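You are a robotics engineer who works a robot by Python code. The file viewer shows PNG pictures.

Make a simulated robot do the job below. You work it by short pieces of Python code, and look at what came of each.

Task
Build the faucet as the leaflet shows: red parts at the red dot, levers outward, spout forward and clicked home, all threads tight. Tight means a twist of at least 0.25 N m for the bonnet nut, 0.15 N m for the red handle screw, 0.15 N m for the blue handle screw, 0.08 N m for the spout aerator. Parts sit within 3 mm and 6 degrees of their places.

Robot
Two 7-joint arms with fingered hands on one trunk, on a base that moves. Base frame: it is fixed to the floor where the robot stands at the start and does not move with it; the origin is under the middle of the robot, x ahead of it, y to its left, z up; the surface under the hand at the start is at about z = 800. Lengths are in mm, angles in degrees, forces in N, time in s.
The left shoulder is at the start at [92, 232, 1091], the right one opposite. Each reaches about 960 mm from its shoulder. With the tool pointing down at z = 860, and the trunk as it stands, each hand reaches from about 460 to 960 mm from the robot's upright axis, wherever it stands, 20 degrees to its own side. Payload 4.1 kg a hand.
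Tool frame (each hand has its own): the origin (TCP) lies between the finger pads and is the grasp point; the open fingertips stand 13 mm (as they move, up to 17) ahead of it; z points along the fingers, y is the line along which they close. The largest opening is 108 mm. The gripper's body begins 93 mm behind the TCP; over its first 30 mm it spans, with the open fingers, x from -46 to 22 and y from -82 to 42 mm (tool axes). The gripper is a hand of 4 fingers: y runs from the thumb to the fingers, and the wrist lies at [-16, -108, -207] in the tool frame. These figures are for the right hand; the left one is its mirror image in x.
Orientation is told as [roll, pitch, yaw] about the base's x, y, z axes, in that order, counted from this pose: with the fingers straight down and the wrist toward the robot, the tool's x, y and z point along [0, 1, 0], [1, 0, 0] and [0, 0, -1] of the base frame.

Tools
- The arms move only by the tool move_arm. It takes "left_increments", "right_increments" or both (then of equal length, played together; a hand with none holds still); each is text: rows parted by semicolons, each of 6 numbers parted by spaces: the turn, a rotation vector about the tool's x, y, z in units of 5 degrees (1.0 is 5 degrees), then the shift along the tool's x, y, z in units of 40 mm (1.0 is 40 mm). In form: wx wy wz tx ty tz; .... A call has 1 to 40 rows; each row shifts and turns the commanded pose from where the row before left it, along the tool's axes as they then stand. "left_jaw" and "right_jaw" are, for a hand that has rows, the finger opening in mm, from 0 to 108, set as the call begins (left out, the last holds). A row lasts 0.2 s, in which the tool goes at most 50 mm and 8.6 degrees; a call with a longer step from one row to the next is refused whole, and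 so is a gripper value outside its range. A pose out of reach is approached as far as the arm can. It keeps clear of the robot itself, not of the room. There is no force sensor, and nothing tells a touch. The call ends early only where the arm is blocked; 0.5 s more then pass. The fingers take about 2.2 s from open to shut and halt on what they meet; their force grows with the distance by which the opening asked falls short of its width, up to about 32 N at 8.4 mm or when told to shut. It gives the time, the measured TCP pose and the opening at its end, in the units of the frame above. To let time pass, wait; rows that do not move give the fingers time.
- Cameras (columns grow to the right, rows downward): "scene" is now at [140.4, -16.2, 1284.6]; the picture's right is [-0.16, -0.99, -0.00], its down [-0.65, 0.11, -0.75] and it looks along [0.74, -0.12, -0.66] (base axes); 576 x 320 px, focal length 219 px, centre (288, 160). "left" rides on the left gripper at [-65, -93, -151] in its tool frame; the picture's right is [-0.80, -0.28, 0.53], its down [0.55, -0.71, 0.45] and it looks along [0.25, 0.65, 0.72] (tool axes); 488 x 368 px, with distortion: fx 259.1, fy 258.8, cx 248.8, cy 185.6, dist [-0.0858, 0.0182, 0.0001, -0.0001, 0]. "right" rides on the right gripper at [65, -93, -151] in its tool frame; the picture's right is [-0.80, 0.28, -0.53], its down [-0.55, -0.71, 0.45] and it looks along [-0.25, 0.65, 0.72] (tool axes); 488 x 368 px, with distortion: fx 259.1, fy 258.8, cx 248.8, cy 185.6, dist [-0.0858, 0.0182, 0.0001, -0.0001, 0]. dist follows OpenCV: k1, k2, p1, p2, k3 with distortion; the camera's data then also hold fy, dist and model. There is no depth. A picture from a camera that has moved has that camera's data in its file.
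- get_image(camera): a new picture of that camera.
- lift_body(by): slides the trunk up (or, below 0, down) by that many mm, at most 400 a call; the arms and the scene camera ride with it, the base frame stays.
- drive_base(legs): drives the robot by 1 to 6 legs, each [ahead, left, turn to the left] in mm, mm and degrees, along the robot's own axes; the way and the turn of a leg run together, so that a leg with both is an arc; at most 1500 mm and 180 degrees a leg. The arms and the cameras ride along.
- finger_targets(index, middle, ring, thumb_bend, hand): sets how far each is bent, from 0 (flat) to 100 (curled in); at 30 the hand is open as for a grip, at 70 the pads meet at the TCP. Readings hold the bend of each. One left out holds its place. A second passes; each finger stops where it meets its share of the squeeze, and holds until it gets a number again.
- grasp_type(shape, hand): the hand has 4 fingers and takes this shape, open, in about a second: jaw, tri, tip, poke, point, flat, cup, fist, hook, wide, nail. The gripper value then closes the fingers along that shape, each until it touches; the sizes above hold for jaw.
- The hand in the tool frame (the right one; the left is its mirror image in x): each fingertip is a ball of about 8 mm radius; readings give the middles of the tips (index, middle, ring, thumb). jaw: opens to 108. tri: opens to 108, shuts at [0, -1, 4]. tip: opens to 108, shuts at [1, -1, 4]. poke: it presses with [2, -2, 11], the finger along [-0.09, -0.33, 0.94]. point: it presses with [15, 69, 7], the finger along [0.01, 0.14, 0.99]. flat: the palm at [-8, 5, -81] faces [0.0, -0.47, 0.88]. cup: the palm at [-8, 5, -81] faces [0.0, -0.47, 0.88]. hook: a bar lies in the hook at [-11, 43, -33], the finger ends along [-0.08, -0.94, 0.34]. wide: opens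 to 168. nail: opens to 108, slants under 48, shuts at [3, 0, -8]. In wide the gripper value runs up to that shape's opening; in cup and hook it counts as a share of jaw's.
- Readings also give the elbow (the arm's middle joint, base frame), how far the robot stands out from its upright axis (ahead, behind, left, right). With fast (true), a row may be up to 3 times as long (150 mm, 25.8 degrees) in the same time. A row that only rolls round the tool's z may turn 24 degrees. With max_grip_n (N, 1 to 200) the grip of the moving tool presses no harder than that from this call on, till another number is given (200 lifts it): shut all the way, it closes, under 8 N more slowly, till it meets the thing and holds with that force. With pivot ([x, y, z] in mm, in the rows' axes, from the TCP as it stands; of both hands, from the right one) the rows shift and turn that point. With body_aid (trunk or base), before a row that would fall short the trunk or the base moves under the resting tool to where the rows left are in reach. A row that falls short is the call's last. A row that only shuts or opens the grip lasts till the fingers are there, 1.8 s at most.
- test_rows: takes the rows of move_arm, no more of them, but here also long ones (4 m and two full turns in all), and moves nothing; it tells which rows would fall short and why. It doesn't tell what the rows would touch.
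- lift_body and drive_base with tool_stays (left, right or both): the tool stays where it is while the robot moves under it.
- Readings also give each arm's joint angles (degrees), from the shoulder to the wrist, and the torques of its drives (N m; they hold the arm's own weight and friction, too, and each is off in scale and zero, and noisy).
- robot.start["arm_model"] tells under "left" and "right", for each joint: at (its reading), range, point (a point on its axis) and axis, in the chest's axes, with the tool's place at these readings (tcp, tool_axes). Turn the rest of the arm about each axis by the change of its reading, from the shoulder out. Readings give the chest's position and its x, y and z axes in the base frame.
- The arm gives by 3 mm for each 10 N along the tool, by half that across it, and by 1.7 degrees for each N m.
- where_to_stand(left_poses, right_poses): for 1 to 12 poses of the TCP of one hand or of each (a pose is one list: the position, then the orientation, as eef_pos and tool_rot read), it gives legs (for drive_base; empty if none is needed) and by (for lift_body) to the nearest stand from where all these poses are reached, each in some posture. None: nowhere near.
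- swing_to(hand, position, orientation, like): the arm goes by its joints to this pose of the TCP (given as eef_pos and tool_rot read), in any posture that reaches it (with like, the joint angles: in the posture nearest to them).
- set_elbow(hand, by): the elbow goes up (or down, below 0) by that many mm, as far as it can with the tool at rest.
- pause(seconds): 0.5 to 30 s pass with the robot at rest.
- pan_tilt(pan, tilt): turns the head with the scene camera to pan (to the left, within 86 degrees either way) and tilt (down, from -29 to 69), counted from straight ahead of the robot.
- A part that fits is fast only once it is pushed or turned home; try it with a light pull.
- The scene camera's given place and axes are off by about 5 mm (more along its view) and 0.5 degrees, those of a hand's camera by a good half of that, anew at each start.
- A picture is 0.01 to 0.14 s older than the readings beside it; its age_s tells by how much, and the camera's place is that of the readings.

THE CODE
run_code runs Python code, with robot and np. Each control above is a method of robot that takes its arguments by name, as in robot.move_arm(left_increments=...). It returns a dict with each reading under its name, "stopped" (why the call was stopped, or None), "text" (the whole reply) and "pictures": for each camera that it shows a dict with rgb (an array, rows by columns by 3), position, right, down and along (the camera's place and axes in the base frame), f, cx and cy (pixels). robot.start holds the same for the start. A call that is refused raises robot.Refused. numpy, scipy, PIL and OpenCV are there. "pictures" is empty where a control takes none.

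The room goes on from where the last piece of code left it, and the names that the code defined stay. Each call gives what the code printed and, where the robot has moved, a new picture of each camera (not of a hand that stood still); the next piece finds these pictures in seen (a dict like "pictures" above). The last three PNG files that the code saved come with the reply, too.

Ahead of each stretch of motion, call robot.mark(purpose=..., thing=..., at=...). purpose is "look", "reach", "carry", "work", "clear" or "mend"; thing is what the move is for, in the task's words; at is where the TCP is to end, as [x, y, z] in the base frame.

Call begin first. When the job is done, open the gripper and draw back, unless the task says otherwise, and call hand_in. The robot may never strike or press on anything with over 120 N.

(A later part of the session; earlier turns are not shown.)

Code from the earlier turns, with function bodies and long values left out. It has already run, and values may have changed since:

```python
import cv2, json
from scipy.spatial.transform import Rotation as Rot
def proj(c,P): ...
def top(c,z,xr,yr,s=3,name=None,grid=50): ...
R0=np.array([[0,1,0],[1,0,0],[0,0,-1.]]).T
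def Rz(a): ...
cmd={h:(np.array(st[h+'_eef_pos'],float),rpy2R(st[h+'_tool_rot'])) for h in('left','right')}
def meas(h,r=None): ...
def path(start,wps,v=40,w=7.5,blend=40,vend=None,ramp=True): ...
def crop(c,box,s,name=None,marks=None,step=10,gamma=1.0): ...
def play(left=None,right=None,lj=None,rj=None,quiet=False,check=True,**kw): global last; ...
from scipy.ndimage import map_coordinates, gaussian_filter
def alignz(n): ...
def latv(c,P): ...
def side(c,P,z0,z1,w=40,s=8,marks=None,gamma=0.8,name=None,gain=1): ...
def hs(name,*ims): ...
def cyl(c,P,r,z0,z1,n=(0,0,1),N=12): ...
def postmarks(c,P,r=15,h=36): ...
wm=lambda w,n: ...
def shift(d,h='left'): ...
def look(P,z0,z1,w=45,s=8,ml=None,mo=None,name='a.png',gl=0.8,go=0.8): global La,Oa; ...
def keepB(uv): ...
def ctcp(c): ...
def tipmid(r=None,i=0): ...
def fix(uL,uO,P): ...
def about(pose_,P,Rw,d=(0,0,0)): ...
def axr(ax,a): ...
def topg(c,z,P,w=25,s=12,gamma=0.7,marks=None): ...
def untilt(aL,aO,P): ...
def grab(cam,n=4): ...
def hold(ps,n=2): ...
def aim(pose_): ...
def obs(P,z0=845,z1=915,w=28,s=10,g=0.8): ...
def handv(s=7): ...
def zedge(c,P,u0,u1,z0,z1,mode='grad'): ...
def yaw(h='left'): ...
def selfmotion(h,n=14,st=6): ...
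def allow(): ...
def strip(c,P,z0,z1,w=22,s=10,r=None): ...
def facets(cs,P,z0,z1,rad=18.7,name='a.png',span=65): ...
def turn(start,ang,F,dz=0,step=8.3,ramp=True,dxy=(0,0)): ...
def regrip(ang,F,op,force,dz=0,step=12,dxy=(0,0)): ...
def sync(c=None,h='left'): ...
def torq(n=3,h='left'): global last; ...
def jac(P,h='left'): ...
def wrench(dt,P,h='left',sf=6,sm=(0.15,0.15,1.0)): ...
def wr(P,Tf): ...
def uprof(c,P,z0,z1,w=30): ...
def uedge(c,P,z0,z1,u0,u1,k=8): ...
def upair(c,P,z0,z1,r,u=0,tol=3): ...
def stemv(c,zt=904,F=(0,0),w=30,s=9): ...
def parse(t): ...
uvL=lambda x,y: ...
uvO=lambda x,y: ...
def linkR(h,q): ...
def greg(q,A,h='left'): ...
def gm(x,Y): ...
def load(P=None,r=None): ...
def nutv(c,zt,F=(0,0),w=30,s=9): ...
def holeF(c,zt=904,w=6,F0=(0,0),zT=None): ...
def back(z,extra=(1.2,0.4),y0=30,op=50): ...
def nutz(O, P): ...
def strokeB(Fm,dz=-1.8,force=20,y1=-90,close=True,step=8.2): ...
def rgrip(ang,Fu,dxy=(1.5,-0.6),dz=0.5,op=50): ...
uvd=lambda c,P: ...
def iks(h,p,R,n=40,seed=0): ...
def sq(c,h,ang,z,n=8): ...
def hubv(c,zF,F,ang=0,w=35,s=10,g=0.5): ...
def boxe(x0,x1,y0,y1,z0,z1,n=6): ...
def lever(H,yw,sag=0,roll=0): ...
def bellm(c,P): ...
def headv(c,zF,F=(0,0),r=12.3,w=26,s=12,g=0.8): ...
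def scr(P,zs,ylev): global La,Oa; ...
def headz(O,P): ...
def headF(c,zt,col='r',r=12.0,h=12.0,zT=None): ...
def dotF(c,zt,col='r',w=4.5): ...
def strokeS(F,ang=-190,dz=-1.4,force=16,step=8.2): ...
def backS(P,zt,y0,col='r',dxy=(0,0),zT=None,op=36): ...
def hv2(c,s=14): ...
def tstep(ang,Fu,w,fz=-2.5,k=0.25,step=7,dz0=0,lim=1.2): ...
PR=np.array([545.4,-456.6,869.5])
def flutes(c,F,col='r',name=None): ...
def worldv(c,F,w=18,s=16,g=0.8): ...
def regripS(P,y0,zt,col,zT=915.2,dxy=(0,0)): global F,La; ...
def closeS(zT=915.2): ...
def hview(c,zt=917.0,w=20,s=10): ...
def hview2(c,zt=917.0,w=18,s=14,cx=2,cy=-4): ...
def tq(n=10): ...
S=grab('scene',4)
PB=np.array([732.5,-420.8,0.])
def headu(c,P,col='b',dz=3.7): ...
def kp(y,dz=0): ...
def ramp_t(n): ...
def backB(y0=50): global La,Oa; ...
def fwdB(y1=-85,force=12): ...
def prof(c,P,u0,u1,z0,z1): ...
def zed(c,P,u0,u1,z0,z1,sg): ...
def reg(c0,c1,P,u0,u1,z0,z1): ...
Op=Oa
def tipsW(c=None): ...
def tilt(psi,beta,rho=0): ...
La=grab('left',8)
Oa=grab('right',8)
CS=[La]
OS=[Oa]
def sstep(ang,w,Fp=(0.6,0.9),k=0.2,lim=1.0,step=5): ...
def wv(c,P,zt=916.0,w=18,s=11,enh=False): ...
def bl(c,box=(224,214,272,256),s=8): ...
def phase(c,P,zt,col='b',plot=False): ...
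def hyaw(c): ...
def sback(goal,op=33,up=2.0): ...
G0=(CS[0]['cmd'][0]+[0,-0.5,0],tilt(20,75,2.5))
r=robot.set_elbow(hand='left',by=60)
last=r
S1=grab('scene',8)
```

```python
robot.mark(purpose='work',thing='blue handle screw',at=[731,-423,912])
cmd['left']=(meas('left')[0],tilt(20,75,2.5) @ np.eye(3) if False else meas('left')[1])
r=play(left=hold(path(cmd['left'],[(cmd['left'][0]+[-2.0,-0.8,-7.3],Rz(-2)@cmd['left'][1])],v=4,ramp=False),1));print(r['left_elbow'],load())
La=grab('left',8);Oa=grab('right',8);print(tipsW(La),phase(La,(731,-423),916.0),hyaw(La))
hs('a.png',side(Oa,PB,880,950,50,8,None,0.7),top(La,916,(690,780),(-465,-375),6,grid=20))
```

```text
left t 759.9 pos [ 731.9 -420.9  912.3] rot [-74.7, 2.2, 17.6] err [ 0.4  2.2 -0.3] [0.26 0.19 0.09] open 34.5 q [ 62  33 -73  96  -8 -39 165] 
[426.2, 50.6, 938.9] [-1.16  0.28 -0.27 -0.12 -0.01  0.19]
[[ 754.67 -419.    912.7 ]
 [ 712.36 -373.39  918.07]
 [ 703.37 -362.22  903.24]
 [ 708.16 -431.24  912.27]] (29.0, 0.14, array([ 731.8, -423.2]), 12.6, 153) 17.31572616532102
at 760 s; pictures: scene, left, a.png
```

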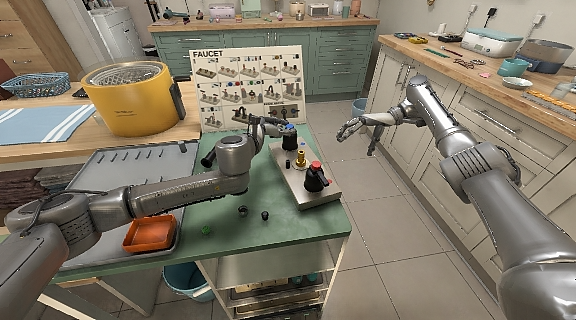

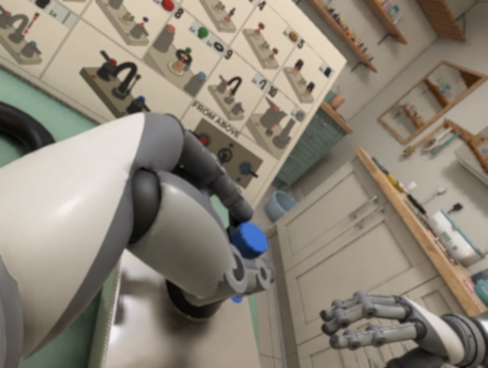

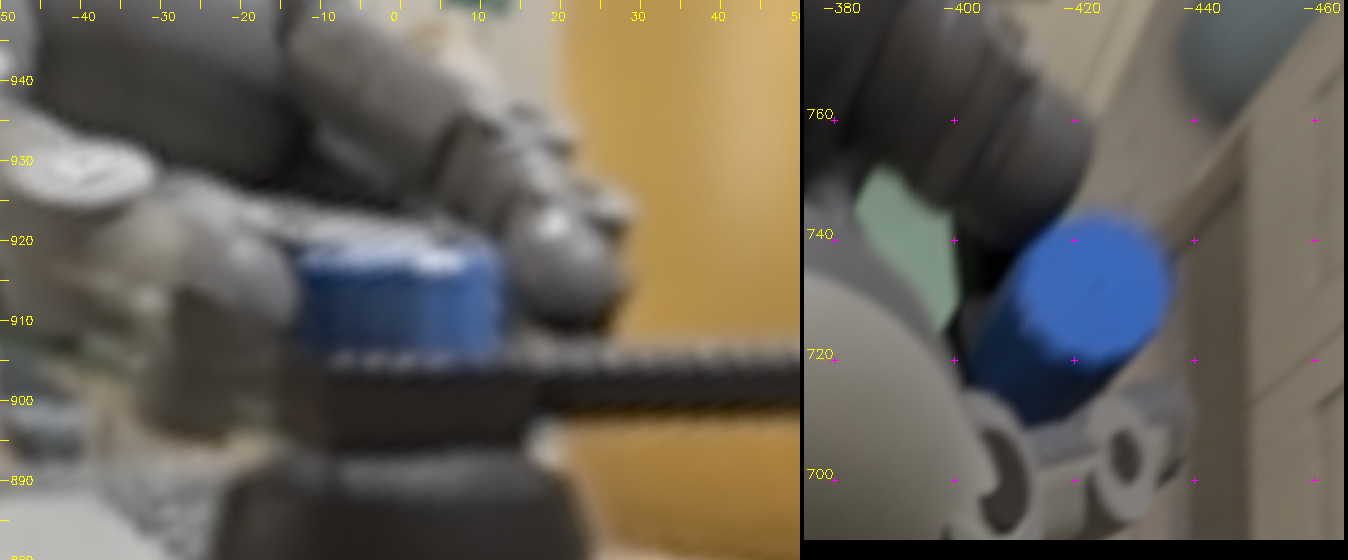

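```python
r=play(left=hold([shift((1.0,-2.0,-0.6))],1),lj=0,max_grip_n=200,quiet=True);play(left=[cmd['left']],quiet=True);w=load();print(w,last['left_opening'])
def ph(P,zt,col):
    CS.append(grab('left',10));OS.append(grab('right',6));c=CS[-1];p=phase(c,P,zt,col);y=hyaw(c);print('   phase',p[:3],'in hand',round((p[0]-y)%30,1),'head in F',(Rz(-y)@np.r_[p[2]-ctcp(c)[0][:2],0])[:2].round(1))
CS=[];OS=[];ph((731,-423),916.0,'b')
for i in range(4):
    w=sstep(-12,w,step=6);ph((731,-423),916.0,'b')
    if np.hypot(*w[:2])>6.5:break
facets(OS,(732.5,-422.3,0),903,920,12,'b.png');hs('a.png',*[crop(c,(224,214,272,256),6.5,step=0) for c in CS])
```

```text
[-0.64  1.04 -1.1  -0.15  0.05 -0.17] 18.1
   phase (28.5, 0.027, array([ 732. , -424.3])) in hand 11.1 head in F [1.4 1.1]
yaw 6 [-74.8, 1.8, 5.4] [730.2, -426.5, 911.8] load [ 2.56  2.3   0.02 -0.09  0.08 -0.44] open 18.7 [-0.6, 17.0, 3.8] [0.7, -17.3, 2.1] [ 61.  33. -70.  91.   1. -22. 153.] [426.5, 58.7, 939.9]
   phase (19.7, 0.033, array([ 731.6, -422.5])) in hand 14.3 head in F [1.7 3.3]
yaw -6 [-75.0, 2.0, -6.9] [731.1, -429.2, 912.6] load [ 4.88  5.97  1.92 -0.14  0.24 -0.94] open 18.2 [-1.2, 15.1, 2.3] [-1.4, -15.3, 1.6] [ 67.  35. -76.  85.  11.  -4. 147.] [436.7, 58.3, 972.1]
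   phase (1.5, 0.057, array([ 731.3, -422. ])) in hand 8.6 head in F [1.8 6.8]
at 764 s; pictures: scene, left, b.png, a.png
```

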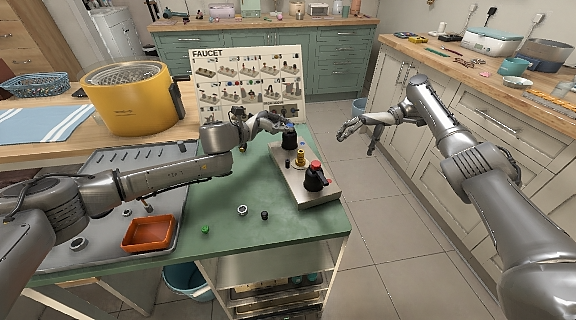

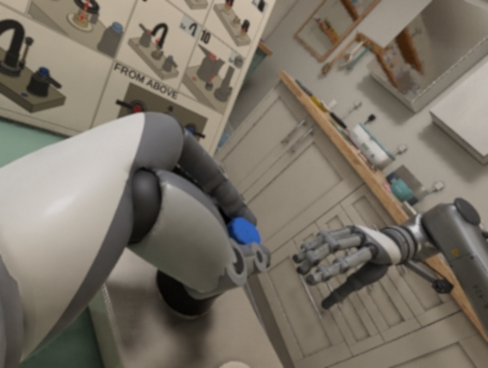

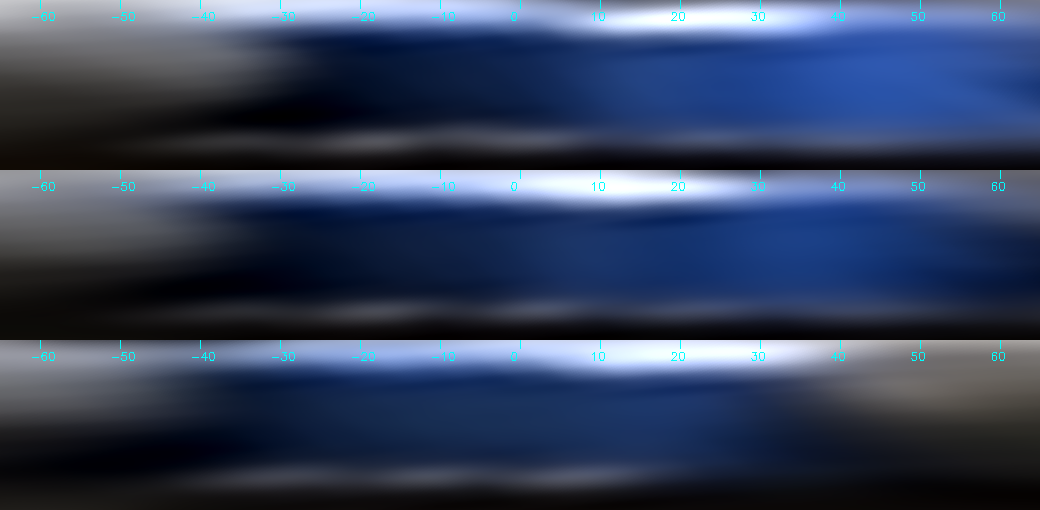

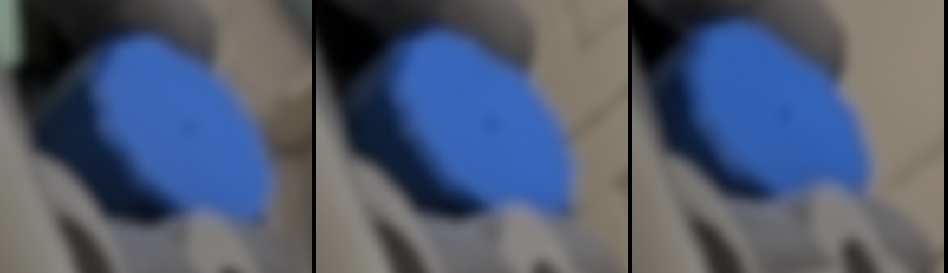

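```python
r=play(left=hold([cmd['left']],1),lj=34);print(load())
ph((731,-423),916.0,'b')
print('O bell',upair(OS[-1],PB,865,880,23.3,0,3))
facets([Oa,OS[-1]],(732.5,-422.3,0),903,920,12,'b.png');hs('a.png',wv(La,(731,-423)),wv(CS[-1],(731,-423)),side(OS[-1],PB,885,935,40,8,None,0.7))
```

```text
left t 765.4 pos [ 731.3 -423.7  911.1] rot [-75.0, 2.1, -6.6] err [-0.42  1.86 -1.03] [ 0.  -0.  -0.1] open 35.2 q [ 67  36 -76  84  11  -4 147] 
[ 1.53 -0.54 -0.59 -0.1   0.21 -0.46]
   phase (4.6, 0.15, array([ 730.1, -422.1])) in hand 11.4 head in F [-0.3  3.2]
O bell (-23.5, 24.1, 0.3)
at 765 s; pictures: scene, left, b.png, a.png
```

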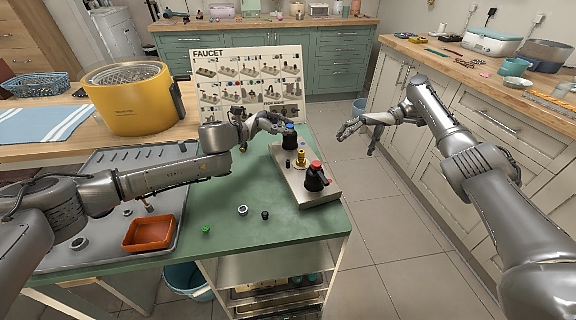

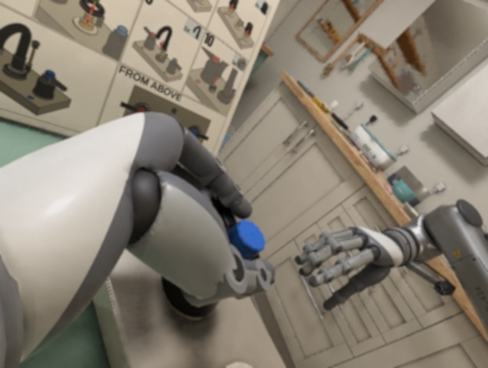

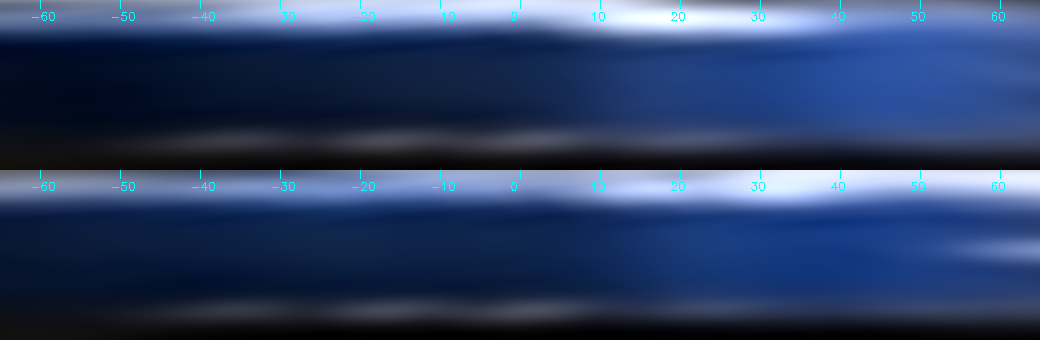

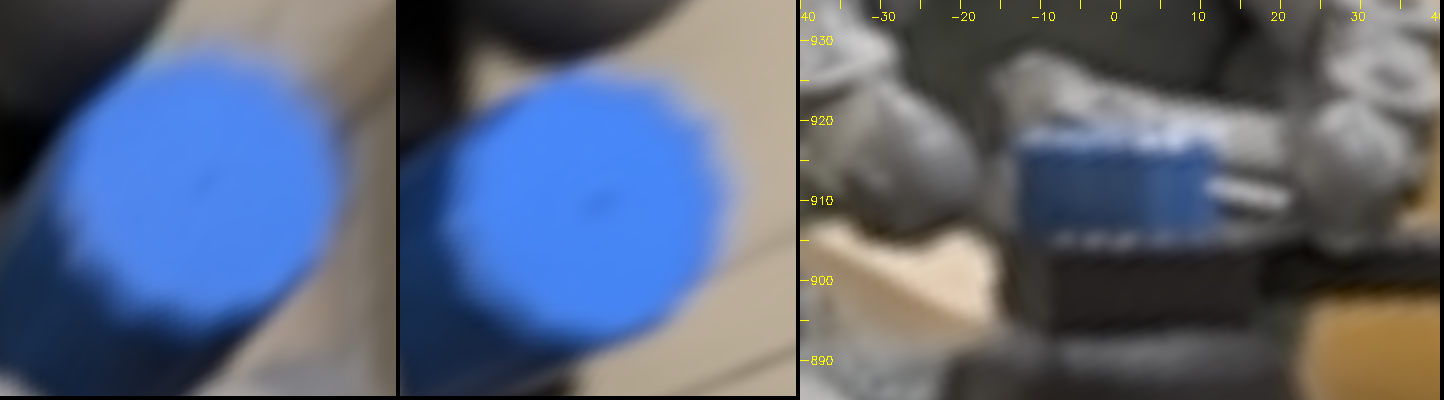

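```python
def swing(ang,dxyz=(0,0,0),Fp=(0,0.5),step=6):
    p,R=cmd['left'];W=p+Rz(yaw())@np.r_[Fp,0];n=int(np.ceil(abs(ang)/step))+1
    r=play(left=hold([about(cmd['left'],W,Rz(ang*k),np.array(dxyz)*k) for k in ramp_t(n)],1),quiet=True);w=load()
    print('yaw %.0f'%yaw(),r['left_eef_pos'],'load',w,'open',r['left_opening'],r['left_fingertips'][0],r['left_fingertips'][3],np.round(r['left_joint angles']),r['left_elbow']);return w
def pinch(force=200):
    play(left=hold([cmd['left']],1),lj=0,max_grip_n=force,quiet=True);print('grip',load(),last['left_opening'])
def unpinch(op=33):
    play(left=hold([cmd['left']],1),lj=op,quiet=True)
swing(12,(-0.5,2.4,0))
GB=cmd['left']
pinch();w=swing(-40,(-0.8,-0.9,0));ph((731,-423),916.0,'b')
unpinch();ph((731,-423),916.0,'b')
hs('a.png',side(OS[-2],PB,885,935,40,8,None,0.7),side(OS[-1],PB,885,935,40,8,None,0.7))
```

```text
yaw 6 [730.8, -422.5, 913.3] load [ 2.26 -1.18 -1.49 -0.11  0.17 -0.39] open 35.0 [-0.3, 26.1, 4.7] [2.6, -25.8, 2.5] [ 59.  32. -66.  92.   6. -23. 145.] [415.9, 54.4, 920.7]
grip [0.26 1.82 2.34 0.01 0.02 0.01] 18.7
yaw -35 [730.5, -423.2, 911.5] load [ 5.3  -0.72  1.67 -0.51  0.11 -0.17] open 18.0 [-1.8, 15.6, 4.2] [0.0, -16.5, 1.9] [  82.   27. -102.   52.   22.   47.  148.] [469.5, -22.2, 1038.3]
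   phase (24.7, 0.082, array([ 731.8, -422.5])) in hand 28.9 head in F [0.7 2.7]
   phase (25.0, 0.1, array([ 732.5, -422.4])) in hand 29.0 head in F [ 2.  -2.9]
at 773 s; pictures: scene, left, a.png
```

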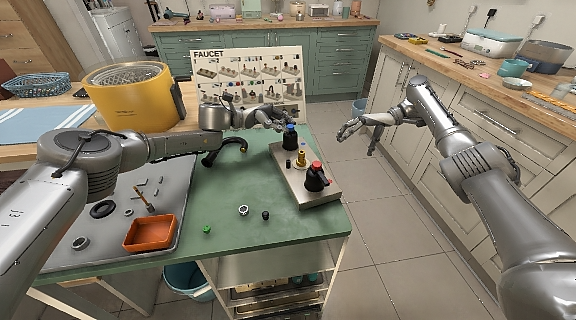

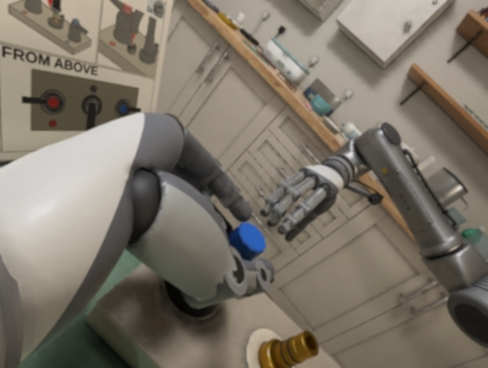

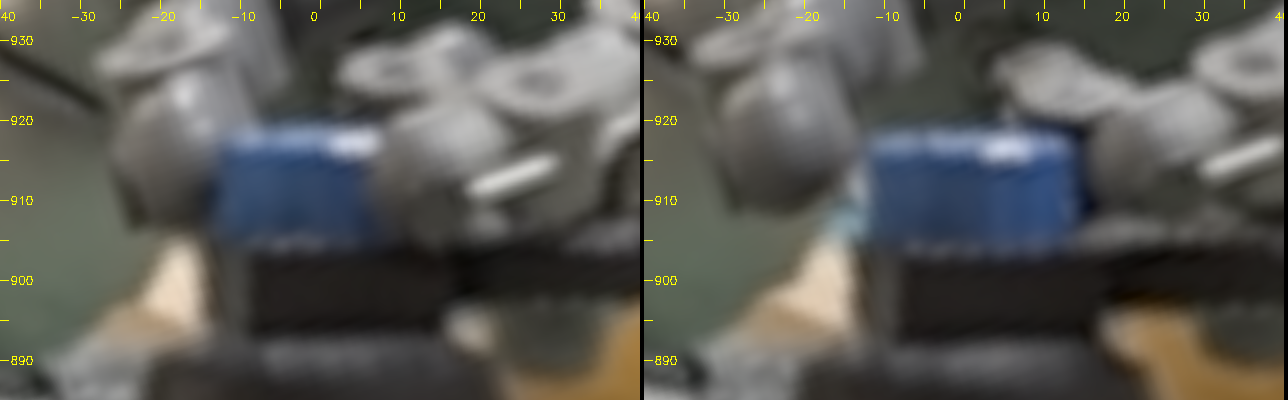

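```python
Oc=grab('right',12)
for nm,c in(('Op',Op),('Oa',Oa),('now',Oc)):
    o=reg(Op,c,PB,-35,35,820,850)[0];o2=reg(Op,c,PB,-22,22,870,893)[0]
    print(nm,o,o2,'head near top',round(zed(c,PB,-8,2,914,919,1)-o[1],2),'head bottom',round(zed(c,PB,-6,8,901,907,1)-o[1],2),'lever',round(zed(c,PB,42,52,898,907,1)-o[1],2),round(zed(c,PB,42,52,890,900,-1)-o[1],2))
hs('a.png',*[side(c,PB,885,930,30,8.5,None,0.6) for c in (Op,Oa,Oc)])
hs('b.png',side(Oc,PR,885,930,30,8.5,None,0.6),side(Oc,PB,885,930,30,8.5,None,0.6))
```

```text
Op [0. 0.] [0. 0.] head near top 916.66 head bottom 903.83 lever 904.15 896.75
Oa [0.56 0.19] [0.54 0.37] head near top 916.56 head bottom 903.63 lever 904.77 897.39
now [ 1.59 -0.72] [ 2.05 -0.38] head near top 916.44 head bottom 903.54 lever 904.3 897.17
at 773 s; pictures: a.png, b.png
```

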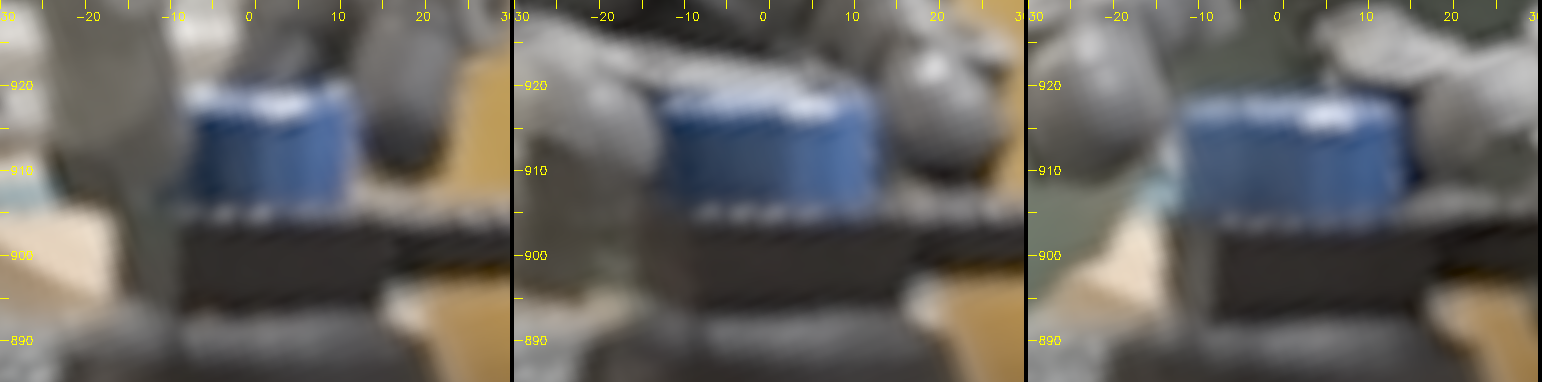

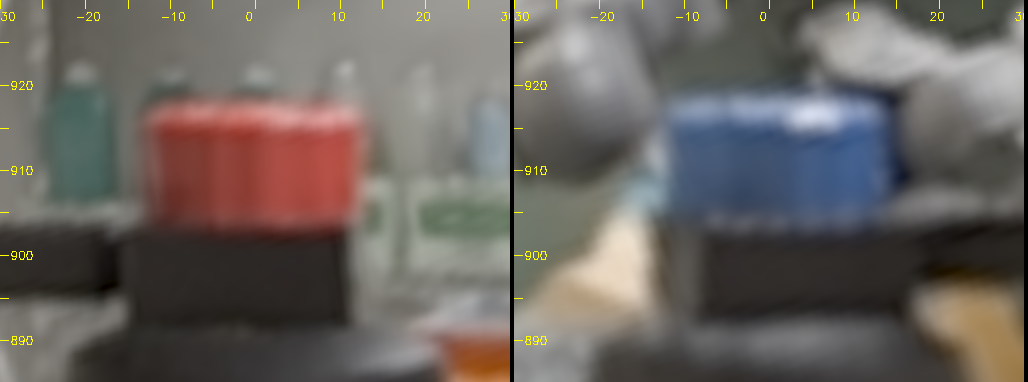

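```python
def sret(goal,up=1.5):
    s=cmd['left'];rv=Rot.from_matrix(goal[1]@s[1].T).as_rotvec();ang=np.degrees(np.linalg.norm(rv))
    ps=[(s[0]+(goal[0]-s[0])*k+[0,0,up*np.sin(np.pi*k)],Rot.from_rotvec(rv*k).as_matrix()@s[1]) for k in ramp_t(int(np.ceil(ang/8))+1)]
    r=play(left=hold(ps,1),quiet=True);print('back',r['left_eef_pos'],r['left_elbow'],load()[:3])
GB=(GB[0]+[0,-0.5,-0.6],GB[1])
sret(GB);ph((731,-423),916.0,'b')
pinch();w=swing(-42,(-1.8,-1.6,0));ph((731,-423),916.0,'b')
unpinch();ph((731,-423),916.0,'b')
hs('a.png',*[side(c,PB,885,935,35,7,None,0.7) for c in OS[-3:]])
```

```text
back [730.6, -423.6, 911.6] [413.0, 51.4, 913.9] [ 3.26 -0.54 -3.13]
   phase (26.3, 0.116, array([ 730.1, -421.2])) in hand 21.0 head in F [-0.9  2.6]
grip [ 1.44  2.81 -2.19 -0.11  0.19 -0.67] 15.9
yaw -36 [728.0, -424.2, 912.1] load [-1.57 -2.11 -0.45 -0.38 -0.07  0.52] open 15.1 [-0.6, 15.5, 3.6] [-0.1, -17.2, 3.4] [  84.   26. -106.   50.   27.   50.  146.] [470.9, -31.4, 1045.0]
   phase (19.9, 0.113, array([ 731.6, -422.3])) in hand 25.6 head in F [0.5 3.4]
   phase (22.3, 0.112, array([ 731.7, -422.8])) in hand 28.5 head in F [1.1 2.1]
at 781 s; pictures: scene, left, a.png
```

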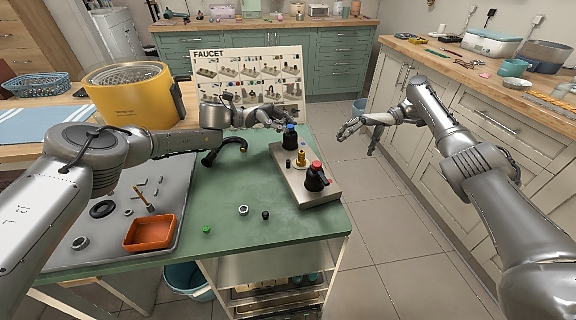

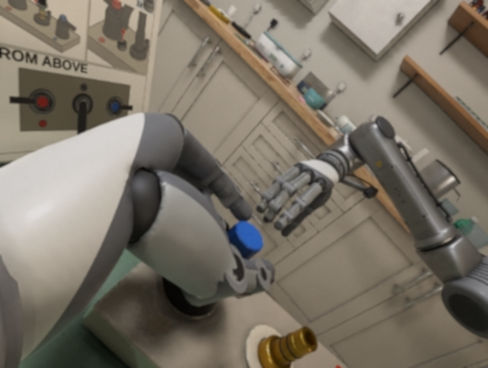

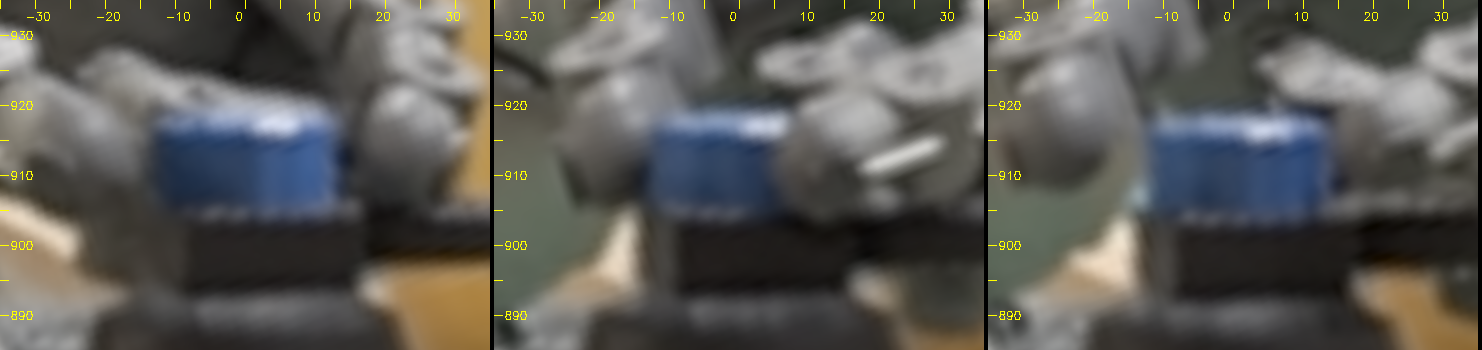

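```python
GE=cmd['left']
sret(about((GE[0]+[0.9,0.9,0.3],GE[1]),GE[0],Rz(22)),0.8);ph((731,-423),916.0,'b')
pinch();w=swing(-22,(-0.9,-0.9,-0.3));ph((731,-423),916.0,'b')
unpinch();ph((731,-423),916.0,'b')
hs('a.png',*[side(c,PB,885,935,35,7,None,0.7) for c in OS[-3:]])
facets([OS[-4],OS[-1]],(733.5,-422.3,0),903,920,12,'b.png')
hs('c.png',wv(CS[-7],(731,-423)),wv(CS[-4],(731,-423)),wv(CS[-1],(731,-423)))
```

```text
back [730.9, -424.1, 909.6] [448.5, 52.9, 1013.0] [ 4.36 -1.48 -1.16]
   phase (21.0, 0.166, array([ 731.7, -424.2])) in hand 6.1 head in F [2.7 1.3]
grip [ 2.42  1.83 -1.64 -0.29  0.25 -0.76] 17.4
yaw -36 [728.7, -426.4, 911.6] load [ 5.7   0.09  0.58 -0.62  0.12  0.13] open 16.0 [0.5, 15.1, 4.0] [-0.5, -15.1, 2.1] [  84.   26. -107.   51.   28.   50.  146.] [471.9, -30.9, 1050.6]
   phase (10.6, 0.199, array([ 730.6, -423.2])) in hand 16.3 head in F [2.3 4.9]
   phase (11.4, 0.118, array([ 731. , -424.2])) in hand 17.6 head in F [ 2.4 -1.3]
at 788 s; pictures: scene, left, a.png, b.png, c.png
```

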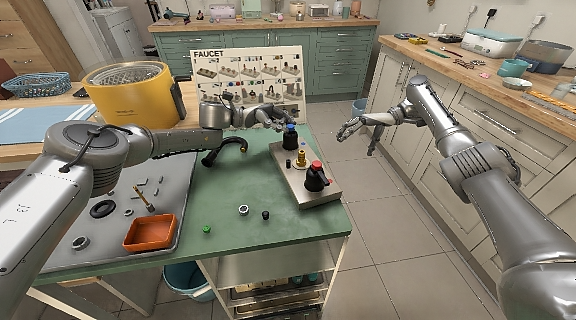

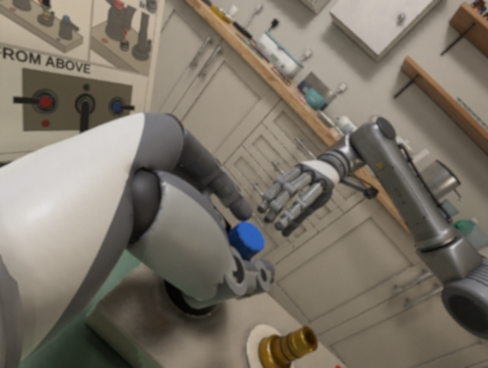

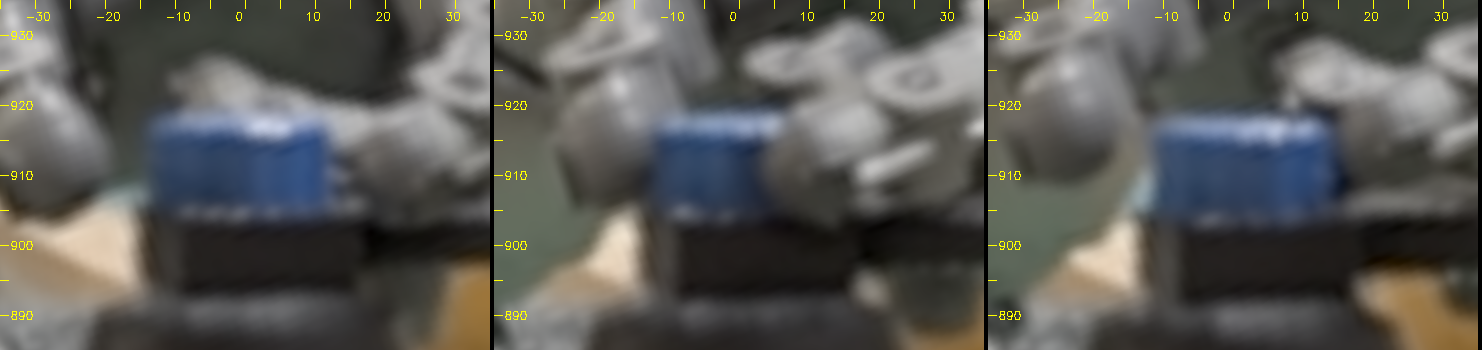

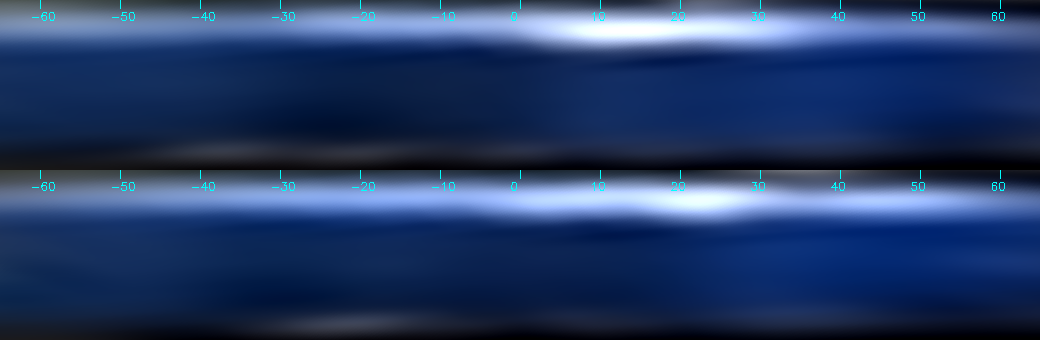

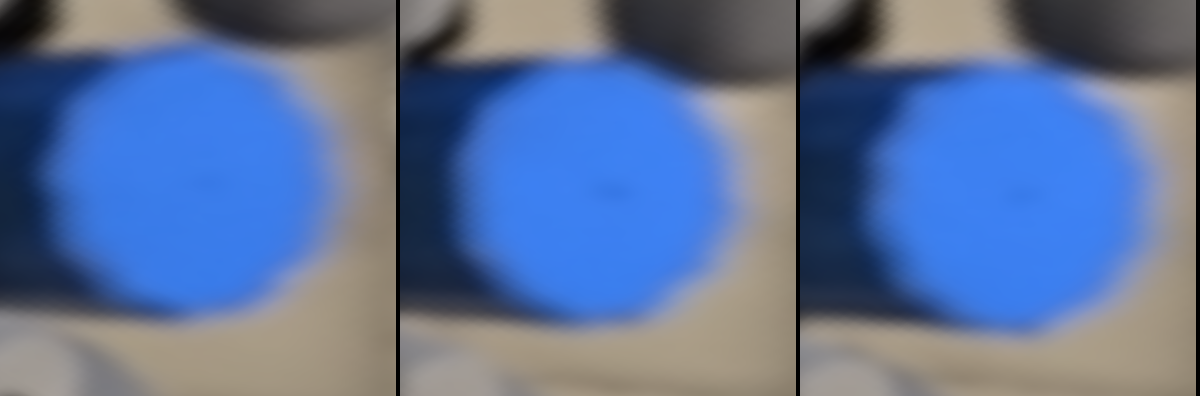

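```python
GE=cmd['left']
sret(about((GE[0]+[0.9,0.9,1.6],GE[1]),GE[0],Rz(28)),0.8);ph((731,-423),916.0,'b')
pinch();w=swing(-28,(-1.2,-0.9,-1.4),step=7.5);ph((731,-423),916.0,'b')
unpinch();ph((731,-423),916.0,'b')
hs('a.png',*[side(c,PB,885,935,35,7,None,0.7) for c in OS[-3:]])
hs('c.png',wv(CS[-4],(731,-423)),wv(CS[-1],(731,-423)),top(CS[-3],903.3,(690,810),(-470,-370),4,grid=20))
```

```text
back [729.2, -424.5, 912.5] [437.1, 59.5, 978.8] [ 3.91 -1.4  -0.99]
   phase (10.7, 0.127, array([ 731.5, -422.6])) in hand 19.5 head in F [3.3 1.4]
grip [ 6.23 -0.26 -0.3  -0.16  0.29 -1.25] 19.0
yaw -36 [726.7, -426.3, 911.6] load [ 4.98 -0.71 -0.41 -0.52  0.04  0.18] open 17.9 [-0.5, 16.9, 4.0] [0.6, -14.0, 2.5] [  85.   26. -109.   53.   31.   49.  144.] [474.8, -28.2, 1052.7]
   phase (27.4, 0.084, array([ 731.6, -423.2])) in hand 2.8 head in F [2.3 6.9]
   phase (1.6, 0.099, array([ 731.1, -423.3])) in hand 8.0 head in F [1.8 3.5]
at 795 s; pictures: scene, left, a.png, c.png
```

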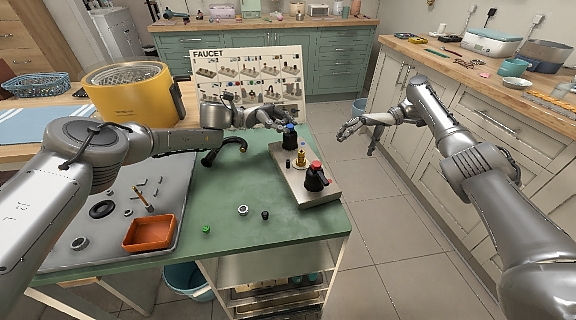

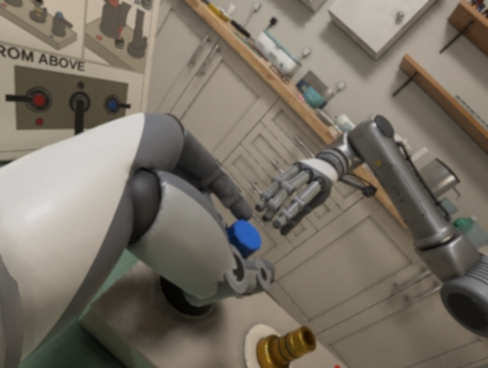

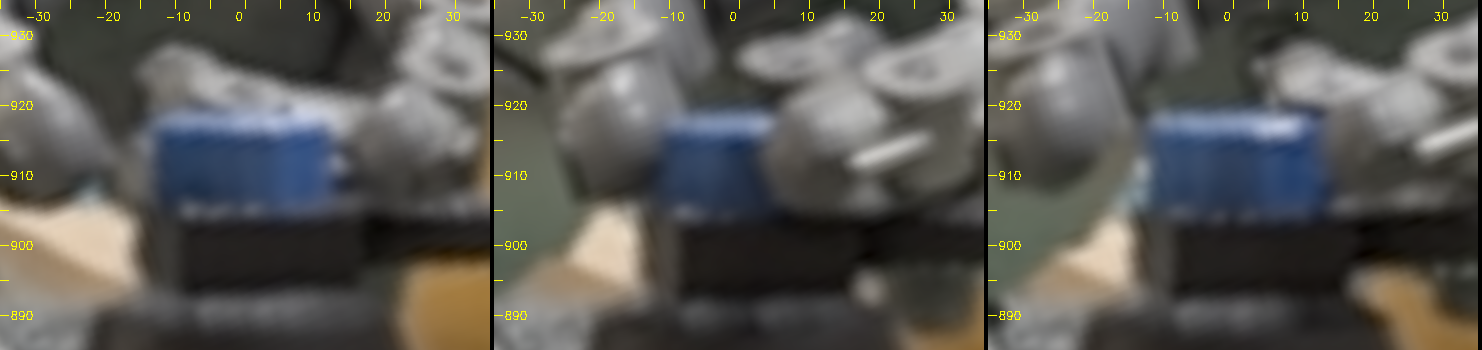

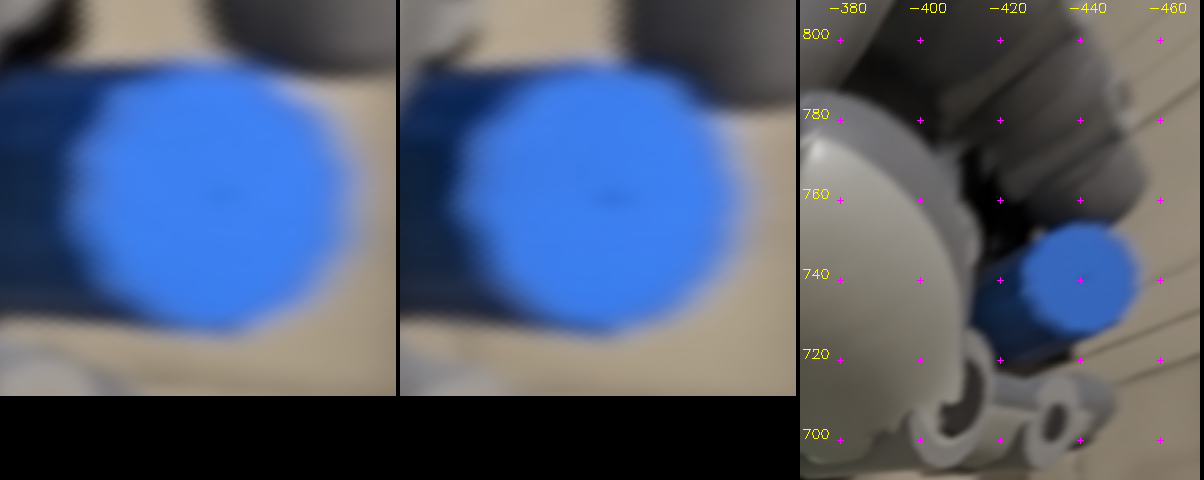

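```python
GE=cmd['left']
sret(about((GE[0]+[3.6,1.6,1.4],GE[1]),GE[0],Rz(32)),0.8);ph((731,-423),916.0,'b')
pinch();w=swing(-32,(-1.4,-1.0,-1.4),step=8.2);ph((731,-423),916.0,'b')
unpinch();ph((731,-423),916.0,'b')
hs('a.png',*[side(c,PB,885,935,35,7,None,0.7) for c in OS[-3:]])
hs('c.png',wv(CS[-4],(731,-423)),wv(CS[-1],(731,-423)))
```

```text
back [729.5, -421.6, 912.6] [429.1, 63.0, 953.7] [ 1.22 -0.07 -2.67]
   phase (2.2, 0.184, array([ 731. , -422.5])) in hand 7.3 head in F [ 2.7 -0.8]
grip [ 2.58  0.51 -1.76 -0.12  0.36 -0.89] 18.0
yaw -36 [735.2, -416.2, 912.7] load [-19.57  -3.38   2.35   0.18  -0.29   2.27] open 17.3 [0.2, 18.8, 4.2] [-0.1, -16.3, 2.8] [  87.   26. -113.   52.   36.   51.  142.] [473.2, -30.9, 1063.0]
   phase (21.9, 0.127, array([ 731.4, -422.9])) in hand 27.5 head in F [ 1.8 -6.6]
   phase (21.6, 0.131, array([ 732.3, -423.1])) in hand 27.6 head in F [ 6.2 -3.4]
at 801 s; pictures: scene, left, a.png, c.png
```

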